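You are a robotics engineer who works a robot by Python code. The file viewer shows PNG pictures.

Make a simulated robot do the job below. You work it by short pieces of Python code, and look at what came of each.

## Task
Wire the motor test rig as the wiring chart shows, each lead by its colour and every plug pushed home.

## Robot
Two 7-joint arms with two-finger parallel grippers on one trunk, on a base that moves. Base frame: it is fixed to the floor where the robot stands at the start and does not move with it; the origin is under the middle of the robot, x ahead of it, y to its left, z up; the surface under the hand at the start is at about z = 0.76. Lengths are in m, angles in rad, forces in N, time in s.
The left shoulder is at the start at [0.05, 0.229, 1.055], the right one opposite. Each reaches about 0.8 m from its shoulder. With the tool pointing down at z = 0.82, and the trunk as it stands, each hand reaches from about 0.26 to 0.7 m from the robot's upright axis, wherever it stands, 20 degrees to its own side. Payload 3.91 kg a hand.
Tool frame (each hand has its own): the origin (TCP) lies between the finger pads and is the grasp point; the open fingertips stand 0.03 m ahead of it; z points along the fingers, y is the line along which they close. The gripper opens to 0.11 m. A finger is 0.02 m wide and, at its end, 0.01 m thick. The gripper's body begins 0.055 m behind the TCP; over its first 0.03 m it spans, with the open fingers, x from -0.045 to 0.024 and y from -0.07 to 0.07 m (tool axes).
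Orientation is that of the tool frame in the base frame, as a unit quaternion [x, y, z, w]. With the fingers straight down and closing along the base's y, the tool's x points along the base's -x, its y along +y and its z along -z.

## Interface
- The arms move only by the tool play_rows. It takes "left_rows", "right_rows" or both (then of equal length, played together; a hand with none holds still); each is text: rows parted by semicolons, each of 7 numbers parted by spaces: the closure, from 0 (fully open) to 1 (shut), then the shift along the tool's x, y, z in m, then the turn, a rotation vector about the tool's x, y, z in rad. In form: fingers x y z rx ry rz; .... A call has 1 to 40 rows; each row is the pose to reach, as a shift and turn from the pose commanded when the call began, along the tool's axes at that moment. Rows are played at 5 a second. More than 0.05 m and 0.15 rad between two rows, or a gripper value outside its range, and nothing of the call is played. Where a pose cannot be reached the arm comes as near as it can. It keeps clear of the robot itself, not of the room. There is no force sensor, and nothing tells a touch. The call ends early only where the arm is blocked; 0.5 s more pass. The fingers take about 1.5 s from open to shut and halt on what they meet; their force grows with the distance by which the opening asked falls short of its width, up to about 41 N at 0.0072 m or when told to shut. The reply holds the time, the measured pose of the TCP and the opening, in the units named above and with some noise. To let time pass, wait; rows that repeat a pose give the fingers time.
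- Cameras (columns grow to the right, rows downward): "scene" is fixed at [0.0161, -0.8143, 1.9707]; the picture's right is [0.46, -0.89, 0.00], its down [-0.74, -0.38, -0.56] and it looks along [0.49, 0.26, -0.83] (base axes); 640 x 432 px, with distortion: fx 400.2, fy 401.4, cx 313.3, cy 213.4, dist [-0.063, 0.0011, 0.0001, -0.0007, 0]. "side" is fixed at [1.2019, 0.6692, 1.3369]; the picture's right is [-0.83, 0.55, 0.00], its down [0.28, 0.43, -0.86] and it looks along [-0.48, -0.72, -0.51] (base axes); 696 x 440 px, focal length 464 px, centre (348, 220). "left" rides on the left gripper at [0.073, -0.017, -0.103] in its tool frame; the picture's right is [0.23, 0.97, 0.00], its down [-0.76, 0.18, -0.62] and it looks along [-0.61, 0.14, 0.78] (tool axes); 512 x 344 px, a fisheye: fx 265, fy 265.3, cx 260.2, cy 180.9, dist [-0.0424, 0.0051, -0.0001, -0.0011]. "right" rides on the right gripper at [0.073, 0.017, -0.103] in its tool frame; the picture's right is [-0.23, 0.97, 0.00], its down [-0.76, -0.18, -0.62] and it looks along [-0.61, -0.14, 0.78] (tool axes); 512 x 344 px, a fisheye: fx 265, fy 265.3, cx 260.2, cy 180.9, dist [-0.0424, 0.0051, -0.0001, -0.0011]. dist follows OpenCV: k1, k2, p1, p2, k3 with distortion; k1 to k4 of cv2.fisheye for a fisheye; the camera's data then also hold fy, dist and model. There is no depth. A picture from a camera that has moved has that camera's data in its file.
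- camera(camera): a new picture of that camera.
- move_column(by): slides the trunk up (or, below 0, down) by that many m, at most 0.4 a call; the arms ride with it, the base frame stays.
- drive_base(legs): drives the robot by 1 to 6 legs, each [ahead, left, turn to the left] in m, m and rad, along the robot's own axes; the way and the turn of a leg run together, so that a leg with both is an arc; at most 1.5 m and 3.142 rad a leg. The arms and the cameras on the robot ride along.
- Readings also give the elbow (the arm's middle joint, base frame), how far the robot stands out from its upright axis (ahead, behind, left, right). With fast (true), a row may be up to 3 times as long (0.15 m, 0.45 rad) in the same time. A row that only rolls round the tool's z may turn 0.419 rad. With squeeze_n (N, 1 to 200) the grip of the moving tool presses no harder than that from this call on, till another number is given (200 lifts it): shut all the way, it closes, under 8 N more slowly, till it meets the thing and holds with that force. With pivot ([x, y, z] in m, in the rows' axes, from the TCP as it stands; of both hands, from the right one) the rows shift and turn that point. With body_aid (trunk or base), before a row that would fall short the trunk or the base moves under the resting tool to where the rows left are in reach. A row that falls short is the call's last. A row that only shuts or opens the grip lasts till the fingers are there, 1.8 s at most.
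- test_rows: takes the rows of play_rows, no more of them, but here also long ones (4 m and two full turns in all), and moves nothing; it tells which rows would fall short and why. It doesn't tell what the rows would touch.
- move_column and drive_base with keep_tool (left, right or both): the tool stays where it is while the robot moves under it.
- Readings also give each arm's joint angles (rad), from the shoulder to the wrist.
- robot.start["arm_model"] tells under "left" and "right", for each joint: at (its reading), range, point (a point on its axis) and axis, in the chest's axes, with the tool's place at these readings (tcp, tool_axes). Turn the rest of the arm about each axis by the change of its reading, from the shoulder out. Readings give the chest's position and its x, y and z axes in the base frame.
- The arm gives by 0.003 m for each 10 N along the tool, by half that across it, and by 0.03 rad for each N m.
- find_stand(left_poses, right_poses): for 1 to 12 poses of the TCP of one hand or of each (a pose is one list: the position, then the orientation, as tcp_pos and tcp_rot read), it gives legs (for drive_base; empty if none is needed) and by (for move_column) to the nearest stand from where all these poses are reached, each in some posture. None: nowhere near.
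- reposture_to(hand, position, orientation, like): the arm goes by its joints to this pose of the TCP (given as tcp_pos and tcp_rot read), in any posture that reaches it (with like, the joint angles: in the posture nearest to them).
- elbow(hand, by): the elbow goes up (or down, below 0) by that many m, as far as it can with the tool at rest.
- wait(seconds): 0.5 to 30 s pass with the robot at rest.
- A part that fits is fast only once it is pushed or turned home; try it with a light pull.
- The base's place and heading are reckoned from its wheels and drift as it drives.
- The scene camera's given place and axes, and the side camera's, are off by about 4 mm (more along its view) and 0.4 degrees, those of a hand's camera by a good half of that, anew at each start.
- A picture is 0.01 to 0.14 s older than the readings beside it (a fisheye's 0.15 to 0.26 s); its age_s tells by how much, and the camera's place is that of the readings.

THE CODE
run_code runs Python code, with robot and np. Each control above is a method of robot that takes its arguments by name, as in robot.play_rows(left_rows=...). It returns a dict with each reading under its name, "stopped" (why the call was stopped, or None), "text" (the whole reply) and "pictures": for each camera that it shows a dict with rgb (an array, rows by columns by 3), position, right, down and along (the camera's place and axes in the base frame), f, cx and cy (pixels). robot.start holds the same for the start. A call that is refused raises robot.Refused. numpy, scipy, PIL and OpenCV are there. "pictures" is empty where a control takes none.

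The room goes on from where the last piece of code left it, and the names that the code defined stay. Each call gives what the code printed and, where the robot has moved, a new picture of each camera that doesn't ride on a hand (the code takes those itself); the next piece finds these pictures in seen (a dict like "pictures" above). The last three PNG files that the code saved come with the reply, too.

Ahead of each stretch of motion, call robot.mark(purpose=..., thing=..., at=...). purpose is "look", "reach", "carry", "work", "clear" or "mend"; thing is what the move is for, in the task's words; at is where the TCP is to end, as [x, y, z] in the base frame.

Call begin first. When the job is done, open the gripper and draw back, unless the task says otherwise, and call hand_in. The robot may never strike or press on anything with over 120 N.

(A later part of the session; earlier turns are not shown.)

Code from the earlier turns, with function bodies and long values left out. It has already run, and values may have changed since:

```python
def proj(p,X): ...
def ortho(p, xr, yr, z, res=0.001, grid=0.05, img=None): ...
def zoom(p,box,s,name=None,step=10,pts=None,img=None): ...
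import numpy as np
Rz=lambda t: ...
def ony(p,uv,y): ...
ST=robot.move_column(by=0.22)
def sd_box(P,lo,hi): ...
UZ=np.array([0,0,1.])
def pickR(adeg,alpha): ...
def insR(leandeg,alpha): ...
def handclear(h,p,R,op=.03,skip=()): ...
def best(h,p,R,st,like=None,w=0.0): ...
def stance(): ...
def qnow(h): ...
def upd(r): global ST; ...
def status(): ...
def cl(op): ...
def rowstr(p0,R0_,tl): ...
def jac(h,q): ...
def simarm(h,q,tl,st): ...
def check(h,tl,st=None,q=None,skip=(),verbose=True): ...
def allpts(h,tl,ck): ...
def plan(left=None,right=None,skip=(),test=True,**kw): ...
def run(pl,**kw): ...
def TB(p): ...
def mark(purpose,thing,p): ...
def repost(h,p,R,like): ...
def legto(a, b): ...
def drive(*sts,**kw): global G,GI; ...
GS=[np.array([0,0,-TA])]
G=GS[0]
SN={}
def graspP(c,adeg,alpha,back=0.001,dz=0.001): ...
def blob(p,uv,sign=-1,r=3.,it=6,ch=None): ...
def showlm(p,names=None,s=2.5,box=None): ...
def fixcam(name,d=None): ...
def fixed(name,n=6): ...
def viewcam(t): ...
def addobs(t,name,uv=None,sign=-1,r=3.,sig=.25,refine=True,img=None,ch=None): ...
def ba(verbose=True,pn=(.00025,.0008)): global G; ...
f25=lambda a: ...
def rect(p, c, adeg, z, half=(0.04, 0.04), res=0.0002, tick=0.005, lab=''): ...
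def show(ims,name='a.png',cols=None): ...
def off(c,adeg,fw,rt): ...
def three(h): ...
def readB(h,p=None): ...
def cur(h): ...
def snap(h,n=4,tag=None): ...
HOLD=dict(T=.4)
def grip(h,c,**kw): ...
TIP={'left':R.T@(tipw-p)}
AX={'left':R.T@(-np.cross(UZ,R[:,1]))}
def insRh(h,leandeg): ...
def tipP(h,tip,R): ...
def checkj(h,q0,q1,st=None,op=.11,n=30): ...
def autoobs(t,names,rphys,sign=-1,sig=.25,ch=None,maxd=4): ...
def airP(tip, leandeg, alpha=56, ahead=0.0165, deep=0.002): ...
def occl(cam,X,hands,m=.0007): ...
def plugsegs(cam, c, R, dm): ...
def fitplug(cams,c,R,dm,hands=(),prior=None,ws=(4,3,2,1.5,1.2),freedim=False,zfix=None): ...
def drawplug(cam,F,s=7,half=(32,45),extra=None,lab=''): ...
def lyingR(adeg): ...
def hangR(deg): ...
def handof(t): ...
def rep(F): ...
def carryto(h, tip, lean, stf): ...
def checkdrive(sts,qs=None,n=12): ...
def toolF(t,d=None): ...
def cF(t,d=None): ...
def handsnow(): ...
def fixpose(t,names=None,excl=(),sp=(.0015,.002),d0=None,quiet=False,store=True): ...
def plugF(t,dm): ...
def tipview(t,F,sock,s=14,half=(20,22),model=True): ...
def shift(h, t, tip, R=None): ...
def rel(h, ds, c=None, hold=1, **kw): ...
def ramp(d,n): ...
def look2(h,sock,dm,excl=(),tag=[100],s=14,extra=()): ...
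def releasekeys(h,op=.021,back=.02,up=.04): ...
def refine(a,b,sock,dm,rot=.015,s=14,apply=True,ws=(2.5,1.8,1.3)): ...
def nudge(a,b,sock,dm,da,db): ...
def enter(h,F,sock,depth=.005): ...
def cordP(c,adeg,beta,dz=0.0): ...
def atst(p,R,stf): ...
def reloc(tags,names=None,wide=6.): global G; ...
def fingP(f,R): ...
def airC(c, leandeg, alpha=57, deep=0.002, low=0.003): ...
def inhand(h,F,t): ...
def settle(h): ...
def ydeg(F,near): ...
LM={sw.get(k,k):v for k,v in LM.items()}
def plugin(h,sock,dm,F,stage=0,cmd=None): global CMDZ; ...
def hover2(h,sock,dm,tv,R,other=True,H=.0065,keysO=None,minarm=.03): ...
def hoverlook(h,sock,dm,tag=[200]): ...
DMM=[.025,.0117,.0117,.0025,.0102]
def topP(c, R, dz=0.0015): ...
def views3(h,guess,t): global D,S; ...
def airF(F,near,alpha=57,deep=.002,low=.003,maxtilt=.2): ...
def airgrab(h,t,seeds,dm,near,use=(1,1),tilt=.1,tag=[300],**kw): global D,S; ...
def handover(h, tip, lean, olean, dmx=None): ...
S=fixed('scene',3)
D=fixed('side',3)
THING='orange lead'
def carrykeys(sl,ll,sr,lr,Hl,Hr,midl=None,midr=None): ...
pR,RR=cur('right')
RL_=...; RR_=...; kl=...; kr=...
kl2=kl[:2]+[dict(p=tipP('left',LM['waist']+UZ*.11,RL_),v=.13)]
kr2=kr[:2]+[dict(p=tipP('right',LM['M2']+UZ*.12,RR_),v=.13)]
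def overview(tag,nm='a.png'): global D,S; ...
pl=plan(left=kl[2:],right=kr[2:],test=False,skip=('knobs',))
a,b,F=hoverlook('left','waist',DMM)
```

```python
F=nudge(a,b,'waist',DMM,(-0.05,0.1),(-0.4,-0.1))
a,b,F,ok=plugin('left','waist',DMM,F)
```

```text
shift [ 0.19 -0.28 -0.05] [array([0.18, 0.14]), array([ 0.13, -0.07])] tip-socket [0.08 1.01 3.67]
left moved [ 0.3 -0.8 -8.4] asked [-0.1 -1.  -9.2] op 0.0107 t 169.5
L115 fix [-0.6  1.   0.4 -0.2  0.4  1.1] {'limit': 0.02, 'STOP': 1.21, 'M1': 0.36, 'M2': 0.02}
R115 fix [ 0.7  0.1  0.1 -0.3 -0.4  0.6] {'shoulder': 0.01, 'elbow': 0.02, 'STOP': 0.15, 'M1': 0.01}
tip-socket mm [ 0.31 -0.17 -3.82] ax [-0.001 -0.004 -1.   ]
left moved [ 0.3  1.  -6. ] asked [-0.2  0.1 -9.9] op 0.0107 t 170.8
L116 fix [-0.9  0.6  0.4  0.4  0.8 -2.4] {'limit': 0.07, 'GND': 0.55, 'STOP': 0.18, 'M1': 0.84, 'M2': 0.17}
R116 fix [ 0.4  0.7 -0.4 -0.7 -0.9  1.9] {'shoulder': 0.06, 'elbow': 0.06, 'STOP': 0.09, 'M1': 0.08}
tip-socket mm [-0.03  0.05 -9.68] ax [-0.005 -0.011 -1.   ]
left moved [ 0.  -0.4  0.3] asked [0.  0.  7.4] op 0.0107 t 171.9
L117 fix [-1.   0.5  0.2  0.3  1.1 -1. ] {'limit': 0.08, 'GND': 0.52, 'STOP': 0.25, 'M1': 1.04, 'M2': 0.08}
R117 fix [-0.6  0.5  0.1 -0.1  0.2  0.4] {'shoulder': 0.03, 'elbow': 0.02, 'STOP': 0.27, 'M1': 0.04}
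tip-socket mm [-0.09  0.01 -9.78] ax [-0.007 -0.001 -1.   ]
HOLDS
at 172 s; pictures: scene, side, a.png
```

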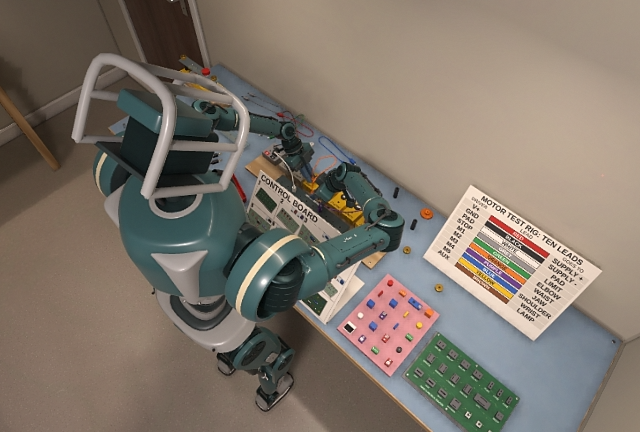

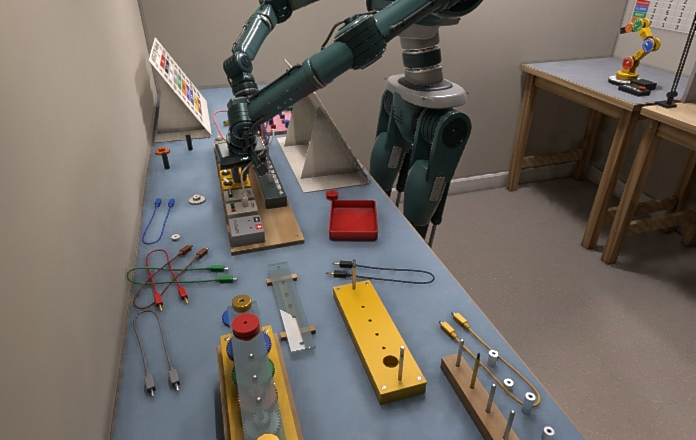

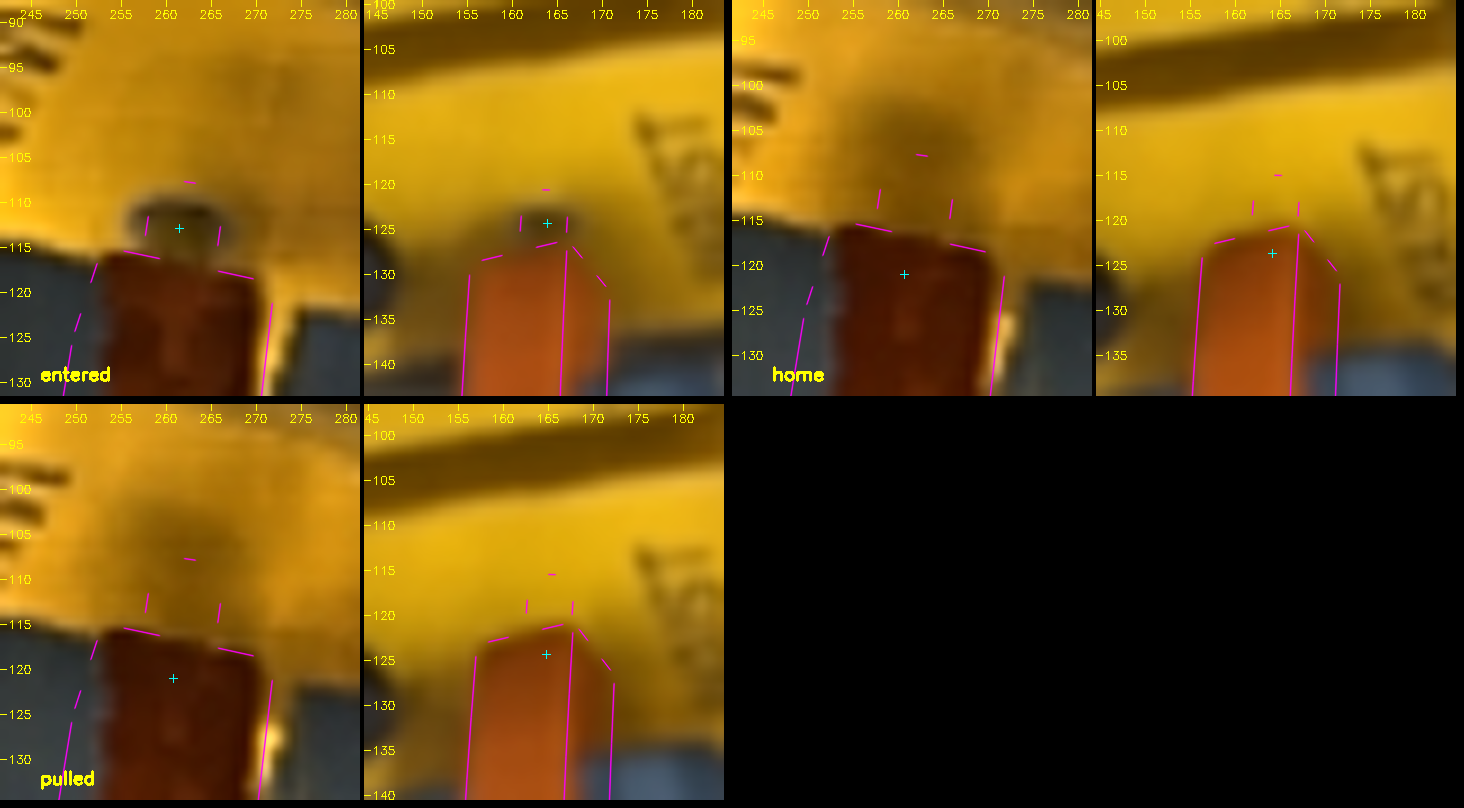

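```python
YAW={'M3':68,'PAD':68,'pad':110,'jaw':-95,'waist':100}
def plugpts(n):
    P=[];R_=Rz(np.radians(YAW[n]))
    for z in(.015,.02,.025):
        for t in np.linspace(-1,1,7):
            for s in(-1,1): P+= [[t*.0058,s*.0058,z],[s*.0058,t*.0058,z]]
    for z,r in((.028,.004),(.032,.0035),(.036,.003)):
        for t in np.linspace(0,6.28,12): P.append([r*np.cos(t),r*np.sin(t),z])
    return LM[n]+np.array(P)@R_.T
def fingclr(h,sock,lean,lp=.0102,op=.0115,tip=None,ax=None):
    tip=TIP[h] if tip is None else tip;ax=AX[h] if ax is None else ax
    R=insR(lean,np.degrees(np.arctan2(ax[2],ax[0])));p=LM[sock]-UZ*lp-R@tip;out=(9,None,0)
    for n in YAW:
        if n==sock or np.linalg.norm(LM[n]-LM[sock])>.1: continue
        Q=(plugpts(n)-p)@R;Q[:,1]=np.abs(Q[:,1])
        d=np.minimum(sd_box(Q,[-.01,op/2,-.055],[.01,op/2+.0105,.03]),sd_box(Q,[-.01,op/2,-.055],[.01,op/2+.016,.008]))
        out=min(out,(round(float(d.min())*1e3,1),n,round(float(plugpts(n)[d.argmin(),2]-.802),3)))
    return out
for l in range(-135,-5,5): print(l,fingclr('right','M2',l),fingclr('right','M2',l,op=.019))
c=cF(b);show([zoom(SN[b],(225,0,300,140),7,None,10,proj(c,plugpts('M3')[[0,5,60,65,70,110,115]])),zoom(SN[a],(110,20,190,190),6,None,10,proj(cF(a),plugpts('M3')[[0,5,60,65,70,110,115]]))])
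```

```text
-135 (-3.2, 'M3', 0.028) (-6.1, 'M3', 0.032)
-130 (-4.7, 'M3', 0.032) (-7.3, 'M3', 0.036)
-125 (-5.8, 'M3', 0.036) (-7.7, 'M3', 0.036)
-120 (-6.2, 'M3', 0.036) (-6.3, 'M3', 0.036)
-115 (-5.4, 'M3', 0.036) (-5.1, 'M3', 0.036)
-110 (-4.5, 'M3', 0.036) (-3.1, 'M3', 0.036)
-105 (-3.3, 'M3', 0.036) (-1.6, 'M3', 0.036)
-100 (-1.9, 'M3', 0.036) (0.9, 'M3', 0.032)
-95 (-0.0, 'M3', 0.036) (2.3, 'M3', 0.025)
-90 (2.0, 'M3', 0.025) (3.6, 'M3', 0.025)
-85 (0.1, 'M3', 0.036) (3.1, 'M3', 0.025)
-80 (-1.8, 'M3', 0.036) (0.8, 'M3', 0.032)
-75 (-3.5, 'M3', 0.036) (-1.4, 'M3', 0.036)
-70 (-4.5, 'M3', 0.036) (-3.4, 'M3', 0.036)
-65 (-5.4, 'M3', 0.036) (-5.0, 'M3', 0.036)
-60 (-6.4, 'M3', 0.036) (-6.4, 'M3', 0.036)
-55 (-5.9, 'M3', 0.036) (-7.5, 'M3', 0.036)
-50 (-4.3, 'M3', 0.032) (-7.6, 'M3', 0.036)
-45 (-3.1, 'M3', 0.028) (-6.1, 'M3', 0.032)
-40 (-2.3, 'M3', 0.025) (-4.7, 'M3', 0.028)
-35 (-2.1, 'M3', 0.025) (-3.1, 'M3', 0.028)
-30 (-0.6, 'M3', 0.025) (-2.0, 'M3', 0.025)
-25 (1.1, 'M3', 0.025) (-0.8, 'M3', 0.025)
-20 (2.7, 'M3', 0.025) (0.4, 'M3', 0.025)
-15 (4.4, 'M3', 0.025) (1.6, 'M3', 0.025)
-10 (6.0, 'M3', 0.025) (2.6, 'M3', 0.032)
at 172 s; pictures: a.png
```

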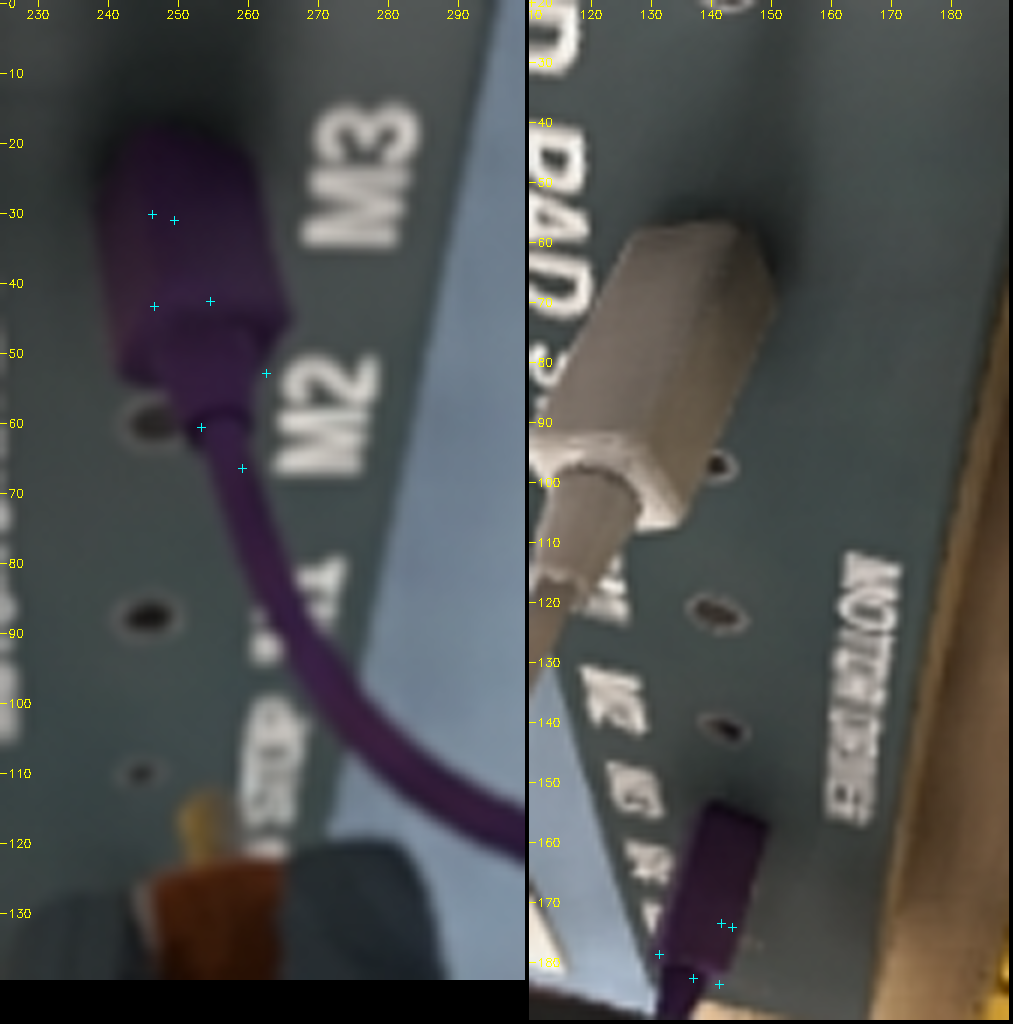

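```python
RR_=insRh('right',-90)
a,b,F=hover2('right','M2',DMM,b,RR_,H=.008)
overview('43','b.png')
```

```text
left rows 10 err 0.0002 arm 0.108 sign row 2 hand 0.023 mods row 3 margin 0.57 j5 qend [ 1.31  0.48 -1.95  0.99  2.27 -0.8  -1.34]
right rows 10 err 0.0001 arm 0.037 sign row 6 hand 0.032 sign row 6 margin 0.68 j3 qend [ 1.2   0.3  -1.89  1.24  1.78 -0.57 -0.75]
arms apart 0.097 row 0; tips 0.116..0.130 end 0.130
["left joints allow a turn about the tool's z of: [1.745, -4.538]", "right joints allow a turn about the tool's z of: [4.363, -2.269]"]
left off target [-0.7 -0.7  2.6] mm [-0.0049 -0.0064  0.    ] q [ 1.32  0.49 -1.96  1.01  2.28 -0.79 -1.34] op 0.0204
right off target [-2.6  1.6 -0.4] mm [0.0016 0.0051 0.0029] q [ 1.22  0.3  -1.9   1.25  1.8  -0.56 -0.74] op 0.0108
R203 fix [-0.   0.1  0.6 -0.5  0.7  0.4] {'shoulder': 0.12, 'elbow': 0.11, 'M4': 0.05}
L203 fix [ 0.2 -0.2 -1.  -0.3  0.2  1. ] {'limit': 0.03, 'M1': 0.04}
R203 socket seen - marked px [0.29 3.41] pk 15
L203 socket seen - marked px [-0.53  1.04] pk 24
tip-socket mm [-2.36  1.27  8.05] ax [-0.006  0.001 -1.   ] arm clr [np.float64(0.138), np.float64(0.038)]
at 174 s; pictures: scene, side, a.png, b.png
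```

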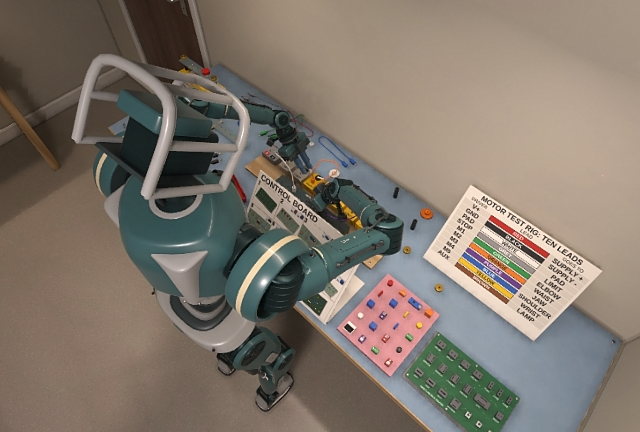

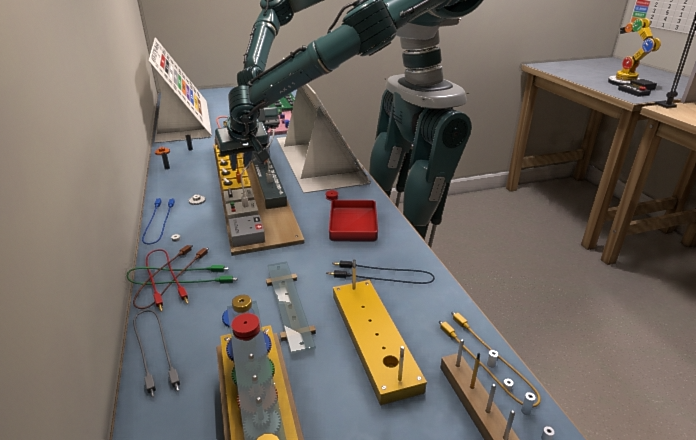

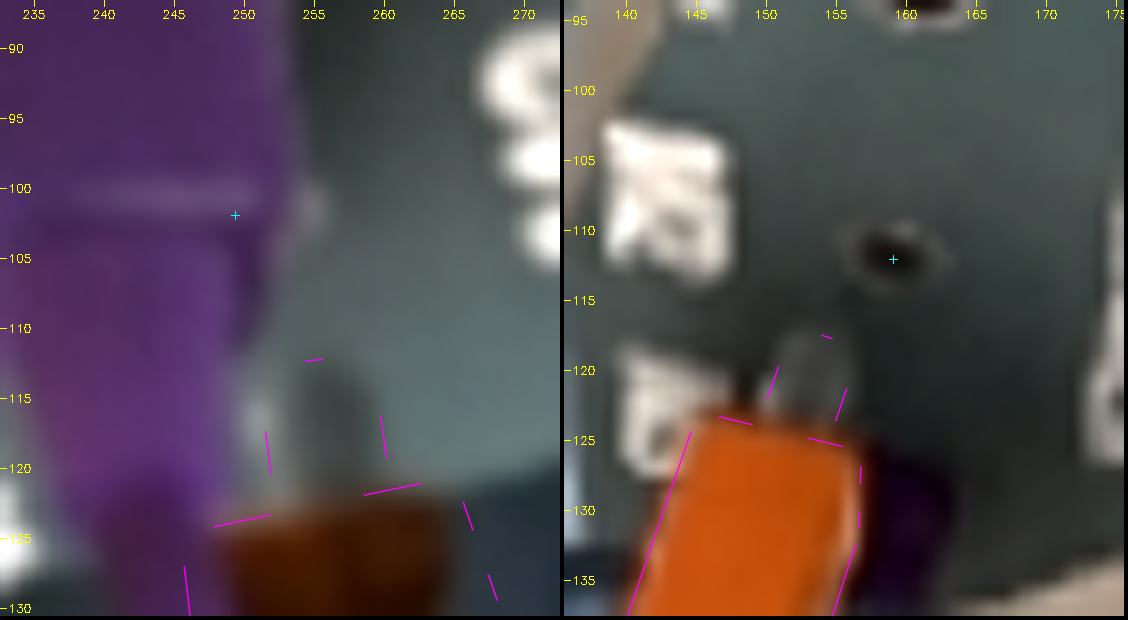

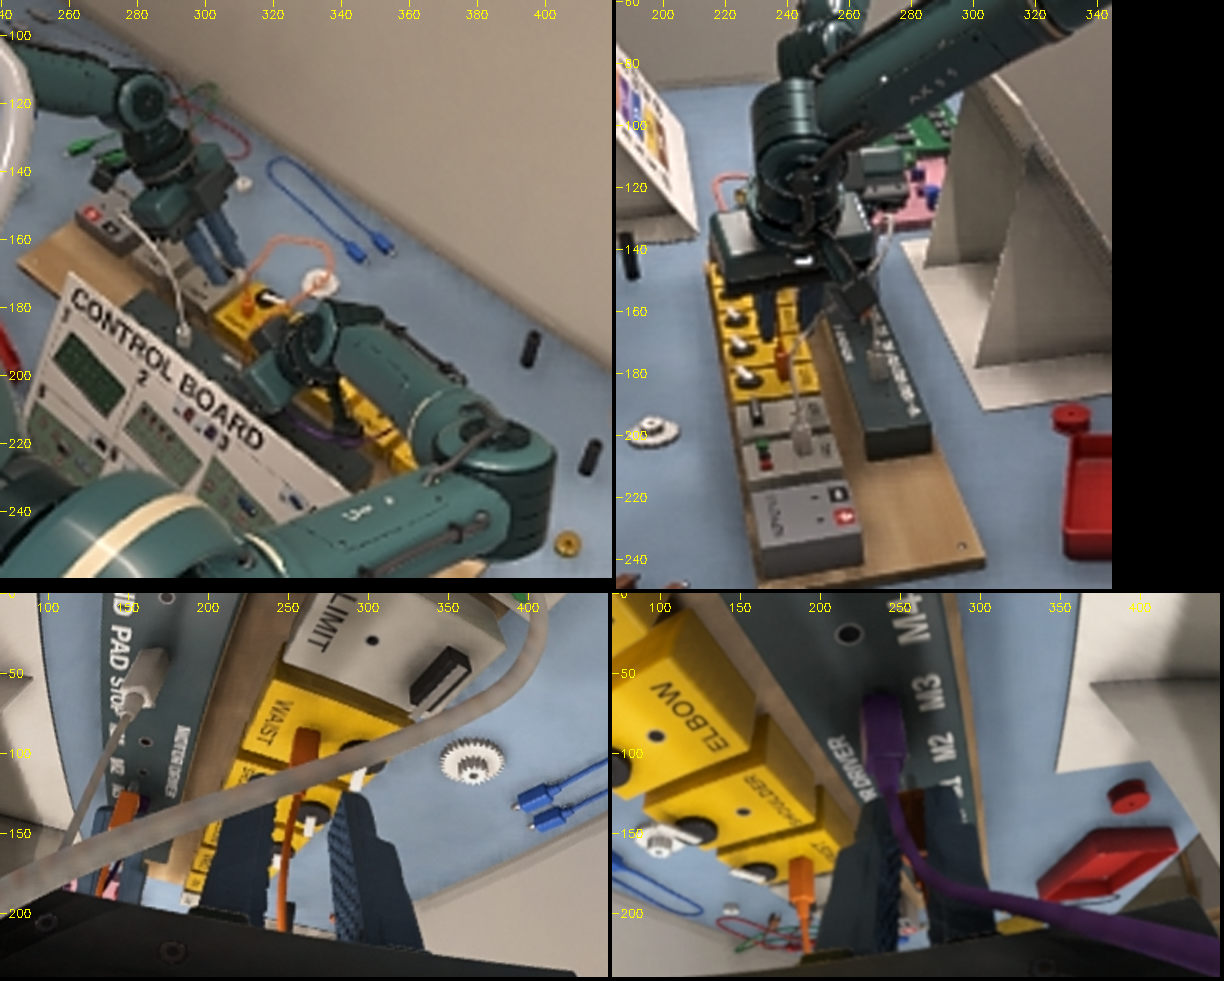

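```python
F=nudge(a,b,'M2',DMM,(0,0.1),(-0.1,-0.2))
a,b,F,ok=plugin('right','M2',DMM,F)
```

```text
shift [-0.04  0.23 -0.06] [array([ 0.13, -0.01]), array([0.08, 0.02])] tip-socket [-2.4   1.5   7.99]
right moved [ 2.8 -2.3 -9.4] asked [  2.4  -1.5 -13.5] op 0.0108 t 175.9
R118 fix [-0.4  0.8 -1.  -0.8  0.2  1.9] {'shoulder': 0.17, 'elbow': 0.07, 'M4': 0.02}
L118 fix [ 0.6  0.4 -0.6 -0.6  0.4  1.5] {'limit': 0.05, 'M1': 0.07}
tip-socket mm [-0.13  0.03 -2.96] ax [-0.01   0.003 -1.   ]
right moved [-0.5 -0.5 -8.6] asked [  0.1  -0.  -10.7] op 0.0108 t 177.2
R119 fix [-0.   1.1  0.6 -0.7  0.2  0.6] {'shoulder': 0.07, 'elbow': 0.04, 'M4': 0.01}
L119 fix [ 0.   1.3 -0.6 -0.6  0.5  1.4] {'limit': 0.05, 'M1': 0.07}
tip-socket mm [-0.16  0.1  -9.84] ax [-0.008  0.01  -1.   ]
right moved [0.1 0.5 0.3] asked [0.  0.  8.1] op 0.0108 t 178.3
R120 fix [-0.   1.1  0.5 -0.7  0.1  1.3] {'shoulder': 0.1, 'elbow': 0.05, 'M4': 0.01}
L120 fix [-0.3  1.  -1.5 -0.4  0.4  1.3] {'limit': 0.05, 'M1': 0.06}
tip-socket mm [-0.13  0.05 -9.82] ax [-0.009 -0.002 -1.   ]
HOLDS
at 178 s; pictures: scene, side, a.png
```

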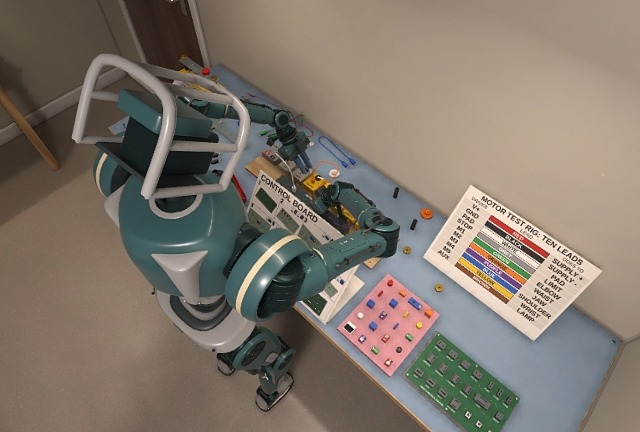

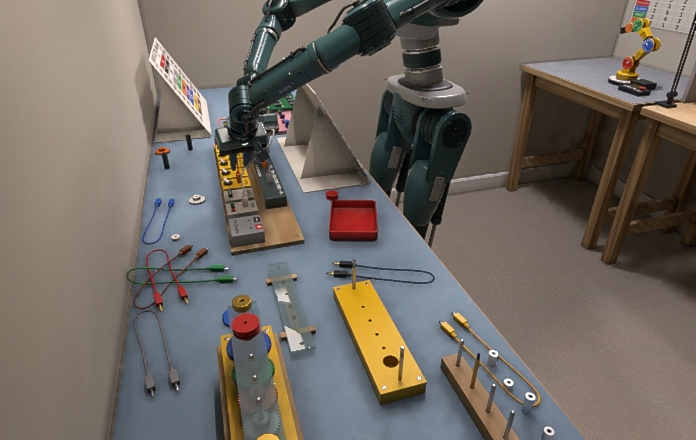

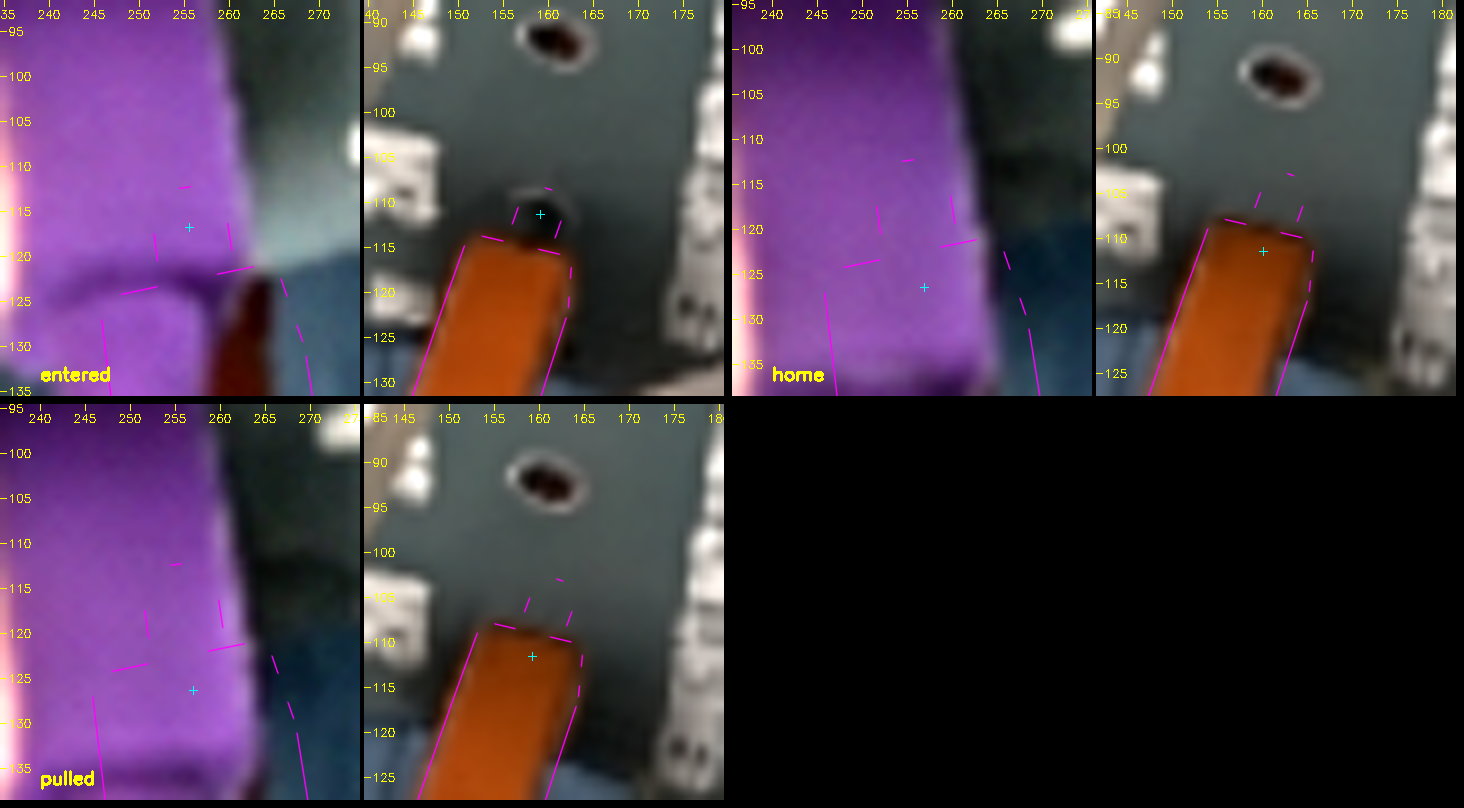

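```python
YAW['M2']=-90
S=fixed('scene',6);D=fixed('side',6)
show([ortho(S,(1.0,1.18),(-.22,.30),.762,.0005,.02),ortho(D,(1.0,1.18),(-.22,.30),.762,.0005,.02)],'a.png',1)
st=stance()
for dz in(-.1,-.15,-.2,-.25):
  for ad in(0,15,-15):
    for be in(40,50,60):
      pc,Rc=cordP([1.125,.02],ad,be);s2=(*st[:3],st[3]+dz);r=best('left',pc,Rc,s2)
      if r is not None: print(dz,ad,be,r[0].round(2),'mg %.2f clr %.3f'%(r[1],r[2]),handclear('left',pc,Rc,.02,('table',))[:2])
```

```text
-0.15 0 60 [ 1.11  0.19 -1.25  0.28 -1.96  0.15  0.05] mg 0.25 clr 0.001 (np.float64(-0.004238239524654144), 'knobs')
-0.15 15 60 [ 1.16  0.07 -1.65  0.18  0.46 -0.3  -1.86] mg 0.15 clr -0.001 (np.float64(-0.0016468941701201362), 'knobs')
-0.2 0 50 [ 1.32  0.27 -1.7   0.44 -1.69  0.41  0.23] mg 0.40 clr 0.031 (np.float64(0.01292906707140622), 'wsmall')
-0.2 0 60 [ 1.18  0.37 -1.41  0.65  0.74 -0.31 -2.46] mg 0.54 clr 0.001 (np.float64(-0.004238239524654144), 'knobs')
-0.2 15 50 [ 1.29  0.18 -1.56  0.41  0.88 -0.56 -2.33] mg 0.37 clr 0.032 (np.float64(0.009950540151345274), 'wsmall')
-0.2 15 60 [ 1.15  0.27 -1.29  0.62  0.26 -0.56 -2.  ] mg 0.59 clr 0.001 (np.float64(-0.0016468941701201362), 'knobs')
-0.2 -15 60 [ 1.1   0.29 -0.83  0.41  1.55 -0.44  2.35] mg 0.38 clr 0.019 (np.float64(0.004410228846946808), 'wsmall')
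-0.25 0 50 [ 1.22  0.33 -1.05  0.63 -2.27  0.67  0.24] mg 0.59 clr 0.031 (np.float64(0.01292906707140622), 'wsmall')
-0.25 0 60 [ 1.25  0.45 -1.41  0.81  0.75 -0.43 -2.44] mg 0.56 clr 0.001 (np.float64(-0.004238239524654144), 'knobs')
-0.25 15 50 [ 1.24  0.25 -1.11  0.61  0.56 -0.78 -2.42] mg 0.58 clr 0.032 (np.float64(0.009950540151345274), 'wsmall')
-0.25 15 60 [ 1.35  0.36 -1.65  0.79  0.5  -0.63 -1.86] mg 0.76 clr 0.001 (np.float64(-0.0016468941701201362), 'knobs')
-0.25 -15 50 [ 1.21  0.25 -0.66  0.42 -2.07  0.73 -0.5 ] mg 0.39 clr 0.042 (np.float64(0.009719574681114947), 'wsmall')
-0.25 -15 60 [ 1.23  0.45 -1.27  0.65 -1.51  0.39 -0.42] mg 0.61 clr 0.019 (np.float64(0.004410228846946808), 'wsmall')
at 178 s; pictures: a.png
```

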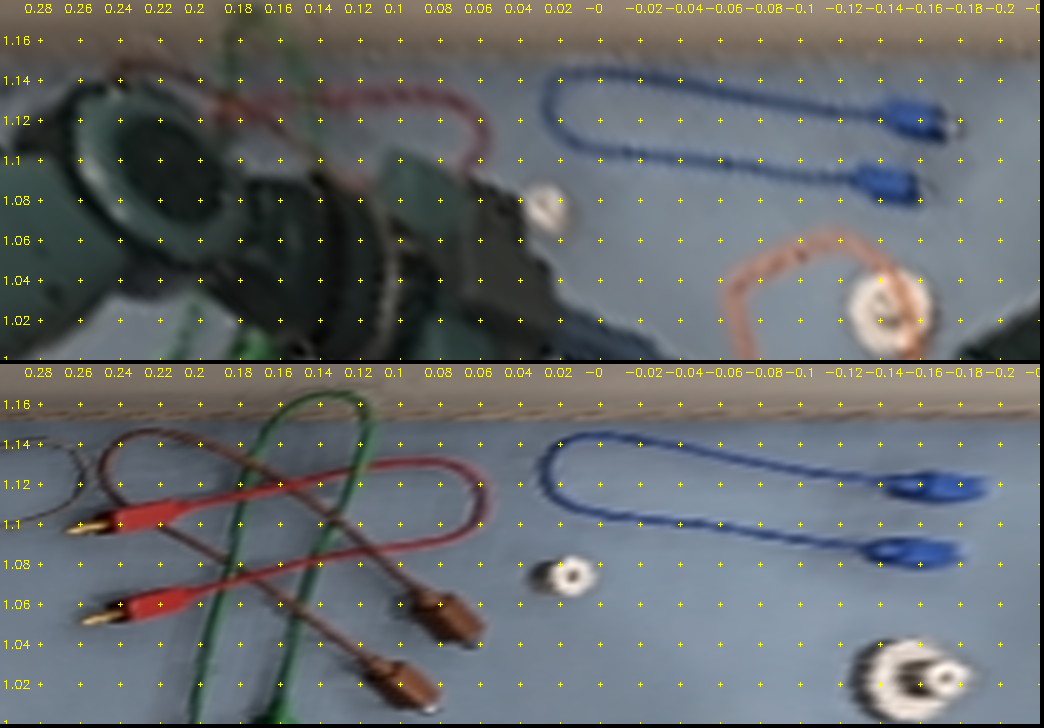

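```python
print(ST['text'])
print(robot.start['text'][:1500])
P0=robot.start['pictures']
show([zoom(P0['side'],(330,0,600,300),2.5,None,50),zoom(D,(330,0,600,300),2.5,None,50)],'a.png')
print(GS[0],G)
```

```text
clock: 178.3
left_tcp_pos: [0.8398, -0.3437, 0.883]
left_tcp_rot: [0.717, 0.643, -0.201, 0.18]
left_opening: 0.0204
left_joint angles: [1.325, 0.489, -1.958, 1.009, 2.283, -0.792, -1.337]
left_elbow: [0.6467, -0.0857, 1.1989]
right_tcp_pos: [0.7364, -0.4512, 0.8359]
right_tcp_rot: [-0.576, 0.765, 0.177, 0.227]
right_opening: 0.0108
right_joint angles: [1.162, 0.283, -1.874, 1.187, 1.808, -0.576, -0.805]
right_elbow: [0.5214, -0.7287, 1.1455]
right joints allow a turn about the tool's z of: [4.363, -2.094]
trunk travel left (down, up): [-0.494, 0.009]
robot x, y, heading: [0.2576, -0.3766, -0.202]
stands out: [0.618, 0.295, 0.428, 0.369]
chest position: [0.2596, -0.3734, 1.274]
chest axes: [[0.9804, -0.1971, -0.0004], [0.1971, 0.9804, -0.0002], [0.0004, 0.0002, 1.0]]
clock: 0.0
left_tcp_pos: [0.3783, 0.1751, 1.1082]
left_tcp_rot: [-0.001, 1.0, 0.0, 0.0]
left_opening: 0.1099
left_joint angles: [2.004, 0.726, -1.306, 1.794, -1.091, 2.011, -1.92]
left_elbow: [0.2722, 0.4196, 1.1619]
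right_tcp_pos: [0.3964, -0.539, 0.9971]
right_tcp_rot: [0.0, 1.0, 0.0, 0.0]
right_opening: 0.1099
right_joint angles: [-0.236, 1.955, 0.251, 1.45, 1.943, -1.611, -0.019]
right_elbow: [0.0956, -0.5119, 1.1679]
trunk travel left (down, up): [-0.275, 0.228]
robot x, y, heading: [-0.0032, -0.0012, -0.002]
stands out: [0.441, 0.295, 0.488, 0.609]
chest position: [-0.0006, -0.0007, 1.0539]
chest axes: [[1.0, 0.0, 0.0], [0.0, 1.0, 0.0], [0.0, 0.0, 1.0]]
[-0.0061 -0.0022  0.285 ] [ 0.0023 -0.0026  0.2794]
at 178 s; pictures: a.png
```

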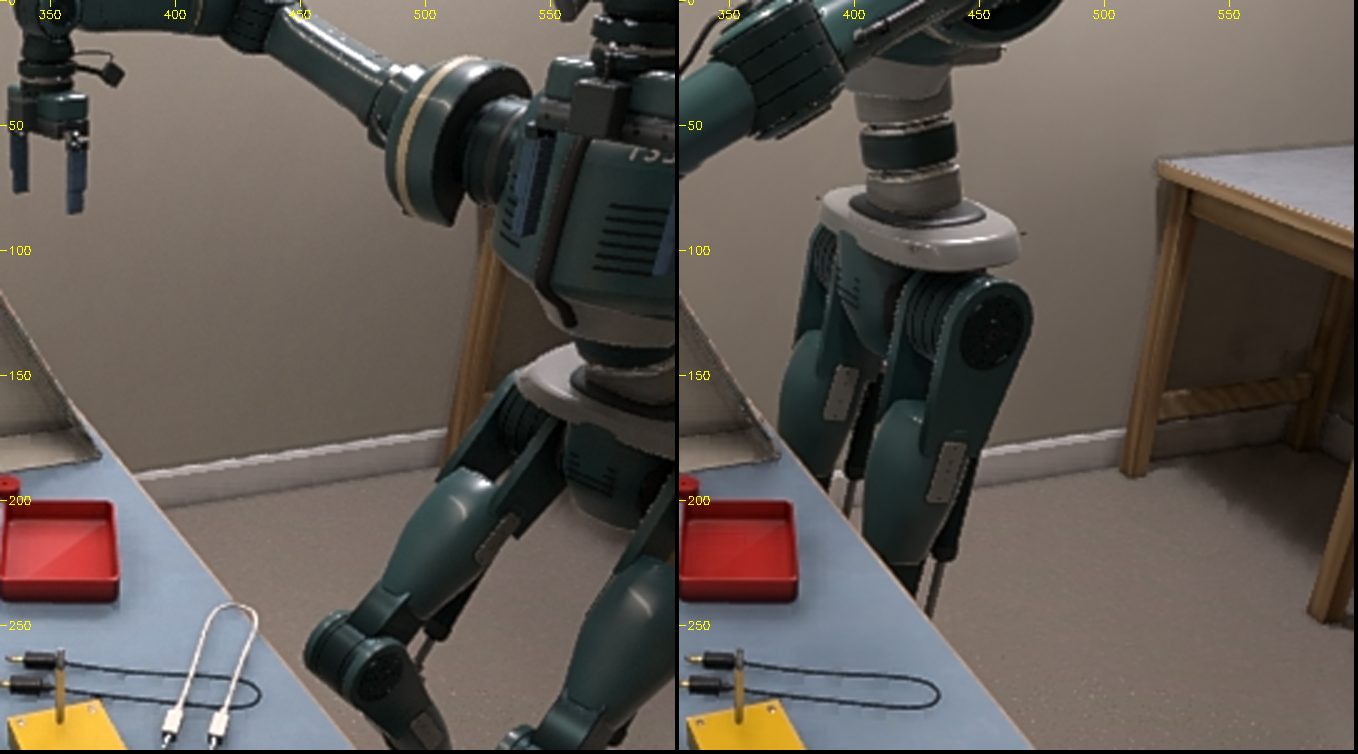

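```python
sd0=P0['side'];sc0=P0['scene']
for uv in[(523,158),(506,188),(490,207),(480,235),(462,246),(453,262),(478,270)]:
    print(uv,[ony(sd0,uv,y).round(3) for y in(-.16,-.115,-.07)])
show([zoom(sc0,(0,200,420,432),3,None,50)],'a.png')
show([zoom(S,(180,200,480,432),3.5,None,50)],'b.png')
```

```text
(523, 158) [array([-0.016, -0.16 ,  0.755]), array([ 0.05 , -0.115,  0.786]), array([ 0.116, -0.07 ,  0.818])]
(506, 188) [array([ 0.041, -0.16 ,  0.664]), array([ 0.104, -0.115,  0.701]), array([ 0.167, -0.07 ,  0.737])]
(490, 207) [array([ 0.104, -0.16 ,  0.614]), array([ 0.164, -0.115,  0.653]), array([ 0.223, -0.07 ,  0.693])]
(480, 235) [array([ 0.13 , -0.16 ,  0.517]), array([ 0.188, -0.115,  0.561]), array([ 0.246, -0.07 ,  0.606])]
(462, 246) [array([ 0.21 , -0.16 ,  0.503]), array([ 0.264, -0.115,  0.548]), array([ 0.318, -0.07 ,  0.594])]
(453, 262) [array([ 0.242, -0.16 ,  0.453]), array([ 0.294, -0.115,  0.501]), array([ 0.346, -0.07 ,  0.549])]
(478, 270) [array([ 0.108, -0.16 ,  0.365]), array([ 0.167, -0.115,  0.418]), array([ 0.227, -0.07 ,  0.47 ])]
at 178 s; pictures: a.png, b.png
```

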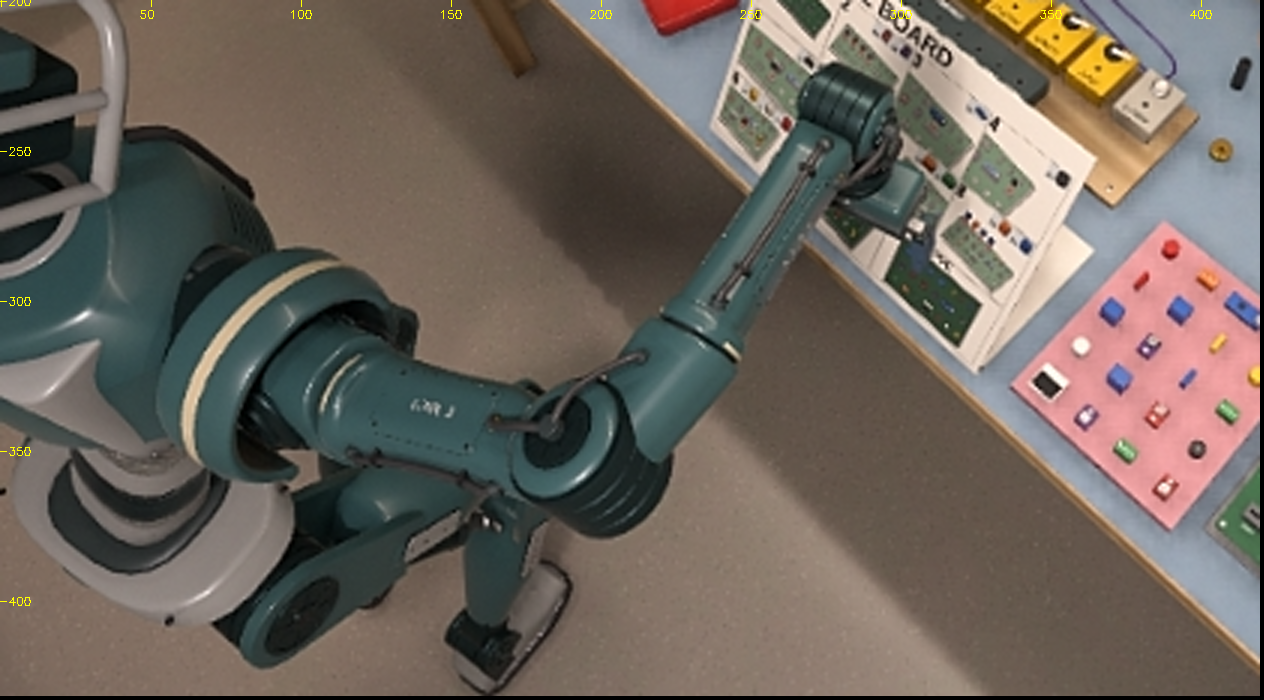

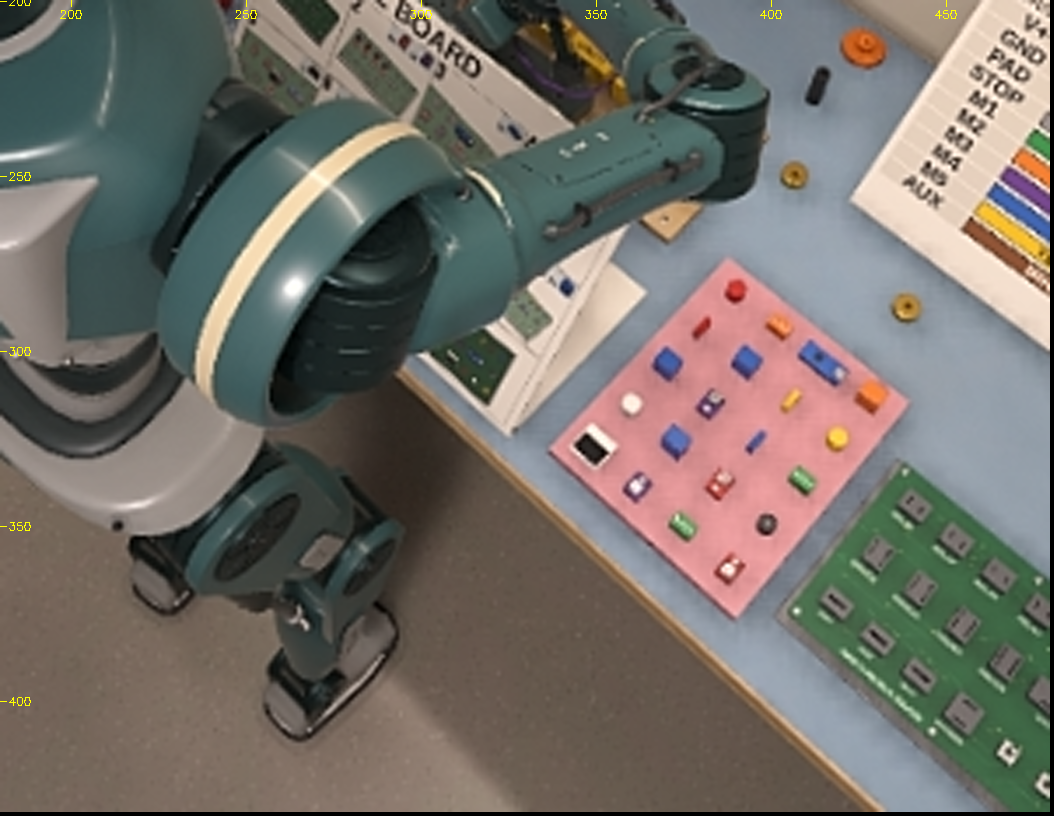

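```python
THING='blue lead'
st=stance();pL,RL=cur('left');pR,RR=cur('right')
cB=np.array([1.1235,.0265]);DZ=.21
def upkeys(h,op=.021,up=.06):
    p,R=cur(h);d=-R[:,2].copy();d[2]=0;d/=np.linalg.norm(d)
    return [dict(p=p-UZ*.0005,c=cl(op),T=.5),dict(T=.3),dict(p=p+d*.012+UZ*up,v=.08)]
RRw=insR(-90,57);pRw=airC([.87,-.36,1.25],-90)[0]
for ad in(0,8,15):
  for be in(48,52):
    pc,Rc=cordP(cB,ad,be)
    kl=[dict(p=pL+[0,.01,.13],v=.14),dict(p=np.array([.98,.01,1.06]),R=pickR(45,15),c=cl(.02)),dict(p=pc+UZ*(DZ+.035),R=Rc)]
    kr=upkeys('right')+[dict(p=pR+[.01,-.02,.2],v=.14),dict(p=pRw,R=RRw,c=cl(.036))]
    print(ad,be);pl=plan(left=kl,right=kr,test=False,skip=('knobs',),sm=.8)
    s2=(*st[:3],st[3]-DZ);q=pl['left']['ck']['Q'][-1]
    check('left',[(pc+UZ*.035*s,Rc,cl(.02)) for s in np.linspace(1,0,5)],s2,q,skip=('table',))
q1=simarm('right',pl['right']['ck']['Q'][-1],[(pRw+UZ*DZ*s,RRw,0) for s in np.linspace(0,1,8)],st)[-1,:7]
check('right',[(pRw,RRw,.7)],s2,q1);check('right',[(pRw-UZ*DZ,RRw,.7)],s2,pl['right']['ck']['Q'][-1]);
```

```text
0 48
left rows 27 err 0.0001 arm 0.138 sign row 0 hand 0.043 wall row 26 margin 0.15 j7 qend [ 1.49  0.32 -2.01  0.57  1.7  -0.44 -2.85]
right rows 27 err 0.0002 arm 0.023 sign row 2 hand 0.020 driver row 3 margin 0.65 j6 qend [ 1.92  0.74 -1.6   1.49  2.19 -1.36 -0.71]
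arms apart 0.120 row 1; tips 0.136..0.523 end 0.523
left rows 5 err 0.0003 arm 0.037 knobs row 4 hand 0.013 wsmall row 4 margin 0.03 j7 qend [ 1.38  0.27 -1.87  0.43  1.68 -0.43 -2.97]
0 52
left rows 27 err 0.0001 arm 0.138 sign row 0 hand 0.045 wall row 26 margin 0.35 j3 qend [ 1.52  0.35 -2.12  0.67  1.57 -0.32 -2.63]
right rows 27 err 0.0002 arm 0.023 sign row 2 hand 0.020 driver row 3 margin 0.65 j6 qend [ 1.92  0.74 -1.6   1.49  2.19 -1.36 -0.71]
arms apart 0.120 row 1; tips 0.136..0.523 end 0.523
left rows 5 err 0.0002 arm 0.026 knobs row 4 hand 0.011 wsmall row 4 margin 0.27 j7 qend [ 1.43  0.31 -2.07  0.56  1.63 -0.29 -2.73]
8 48
left rows 26 err 0.0001 arm 0.138 sign row 0 hand 0.040 wall row 25 margin 0.35 j3 qend [ 1.53  0.27 -2.15  0.58  1.56 -0.46 -2.48]
right rows 26 err 0.0002 arm 0.023 sign row 2 hand 0.020 driver row 3 margin 0.65 j6 qend [ 1.92  0.74 -1.6   1.49  2.19 -1.36 -0.71]
arms apart 0.120 row 1; tips 0.136..0.524 end 0.524
left rows 5 err 0.0002 arm 0.037 knobs row 4 hand 0.014 wsmall row 4 margin 0.41 j3 qend [ 1.44  0.22 -2.12  0.45  1.6  -0.42 -2.56]
8 52
left rows 26 err 0.0001 arm 0.138 sign row 0 hand 0.042 wall row 25 margin 0.29 j3 qend [ 1.57  0.29 -2.27  0.69  1.37 -0.37 -2.19]
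right rows 26 err 0.0002 arm 0.023 sign row 2 hand 0.020 driver row 3 margin 0.65 j6 qend [ 1.92  0.74 -1.6   1.49  2.19 -1.36 -0.71]
arms apart 0.120 row 1; tips 0.136..0.523 end 0.523
left rows 5 err 0.0002 arm 0.025 knobs row 4 hand 0.012 wsmall row 4 margin 0.29 j3 qend [ 1.48  0.25 -2.26  0.57  1.39 -0.32 -2.22]
15 48
left rows 25 err 0.0001 arm 0.137 wall row 24 hand 0.038 wall row 24 margin 0.32 j3 qend [ 1.54  0.21 -2.23  0.55  1.49 -0.52 -2.25]
right rows 25 err 0.0002 arm 0.023 sign row 2 hand 0.020 driver row 3 margin 0.65 j6 qend [ 1.92  0.74 -1.6   1.49  2.19 -1.36 -0.71]
arms apart 0.120 row 1; tips 0.136..0.524 end 0.524
left rows 5 err 0.0002 arm 0.032 sign row 4 hand 0.012 wsmall row 4 margin 0.33 j3 qend [ 1.44  0.16 -2.2   0.41  1.52 -0.48 -2.33]
15 52
left rows 26 err 0.0001 arm 0.138 sign row 0 hand 0.040 wall row 25 margin 0.23 j3 qend [ 1.58  0.23 -2.34  0.66  1.3  -0.45 -1.97]
right rows 26 err 0.0002 arm 0.023 sign row 2 hand 0.020 driver row 3 margin 0.65 j6 qend [ 1.92  0.74 -1.6   1.49  2.19 -1.36 -0.71]
arms apart 0.120 row 1; tips 0.136..0.523 end 0.523
left rows 5 err 0.0002 arm 0.026 knobs row 4 hand 0.010 wsmall row 4 margin 0.23 j3 qend [ 1.48  0.19 -2.33  0.54  1.31 -0.41 -2.  ]
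right rows 1 err 0.0000 arm 0.136 sign row 0 hand 0.222 wall row 0 margin 0.16 j6 qend [ 2.23  0.39 -1.5   0.78  2.32 -1.84 -0.77]
right rows 1 err 0.0002 arm 0.117 sign row 0 hand 0.112 sign row 0 margin 0.65 j6 qend [ 1.92  0.74 -1.6   1.49  2.19 -1.36 -0.71]
at 178 s; pictures: none, as the robot has not moved
```

```python
cB=np.array([1.119,.0255]);ad,be=10,49;pc,Rc=cordP(cB,ad,be)
kl=[dict(p=pL+[0,.01,.13],v=.14),dict(p=np.array([.98,.01,1.06]),R=pickR(45,15),c=cl(.02)),dict(p=pc+UZ*(DZ+.035),R=Rc)]
kr=upkeys('right')+[dict(p=pR+[.01,-.02,.2],v=.14),dict(p=pRw,R=RRw,c=cl(.036))]
pl=plan(left=kl,right=kr,test=True,skip=('knobs',),sm=.8)
mark('reach',THING,pc);run(pl)
overview('44');status()
```

```text
left rows 26 err 0.0001 arm 0.138 sign row 0 hand 0.045 wall row 25 margin 0.32 j3 qend [ 1.57  0.28 -2.24  0.67  1.44 -0.45 -2.26]
right rows 26 err 0.0002 arm 0.023 sign row 2 hand 0.020 driver row 3 margin 0.65 j6 qend [ 1.92  0.74 -1.6   1.49  2.19 -1.36 -0.71]
arms apart 0.120 row 1; tips 0.136..0.521 end 0.521
test: every row is in reach
["left joints allow a turn about the tool's z of: [0.698, -5.585]", "right joints allow a turn about the tool's z of: [4.014, -2.443]"]
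left off target [ 0.   0.7 -1.7] mm [-0.0022  0.0023  0.0048] q [ 1.54  0.29 -2.14  0.65  1.38 -0.48 -2.28] op 0.0204
right off target [-3.  -1.6  2.2] mm [ 0.0054 -0.0098 -0.0024] q [ 1.94  0.75 -1.6   1.51  2.19 -1.35 -0.7 ] op 0.0349
t 183.8 stance [ 0.3543 -0.2895  0.0774  1.2717]
left p [1.1032 0.0234 1.0305] z [ 0.741  0.133 -0.658] x [0.647 0.119 0.753] op 0.0204 q [ 1.54  0.29 -2.14  0.65  1.38 -0.48 -2.28] armclr 0.146 wall
right p [ 0.867  -0.38    1.2733] z [ 0.01   0.549 -0.836] x [ 0.003 -0.836 -0.549] op 0.0349 q [ 1.94  0.75 -1.6   1.51  2.19 -1.35 -0.7 ] armclr 0.245 wall
at 184 s; pictures: scene, side, a.png
```

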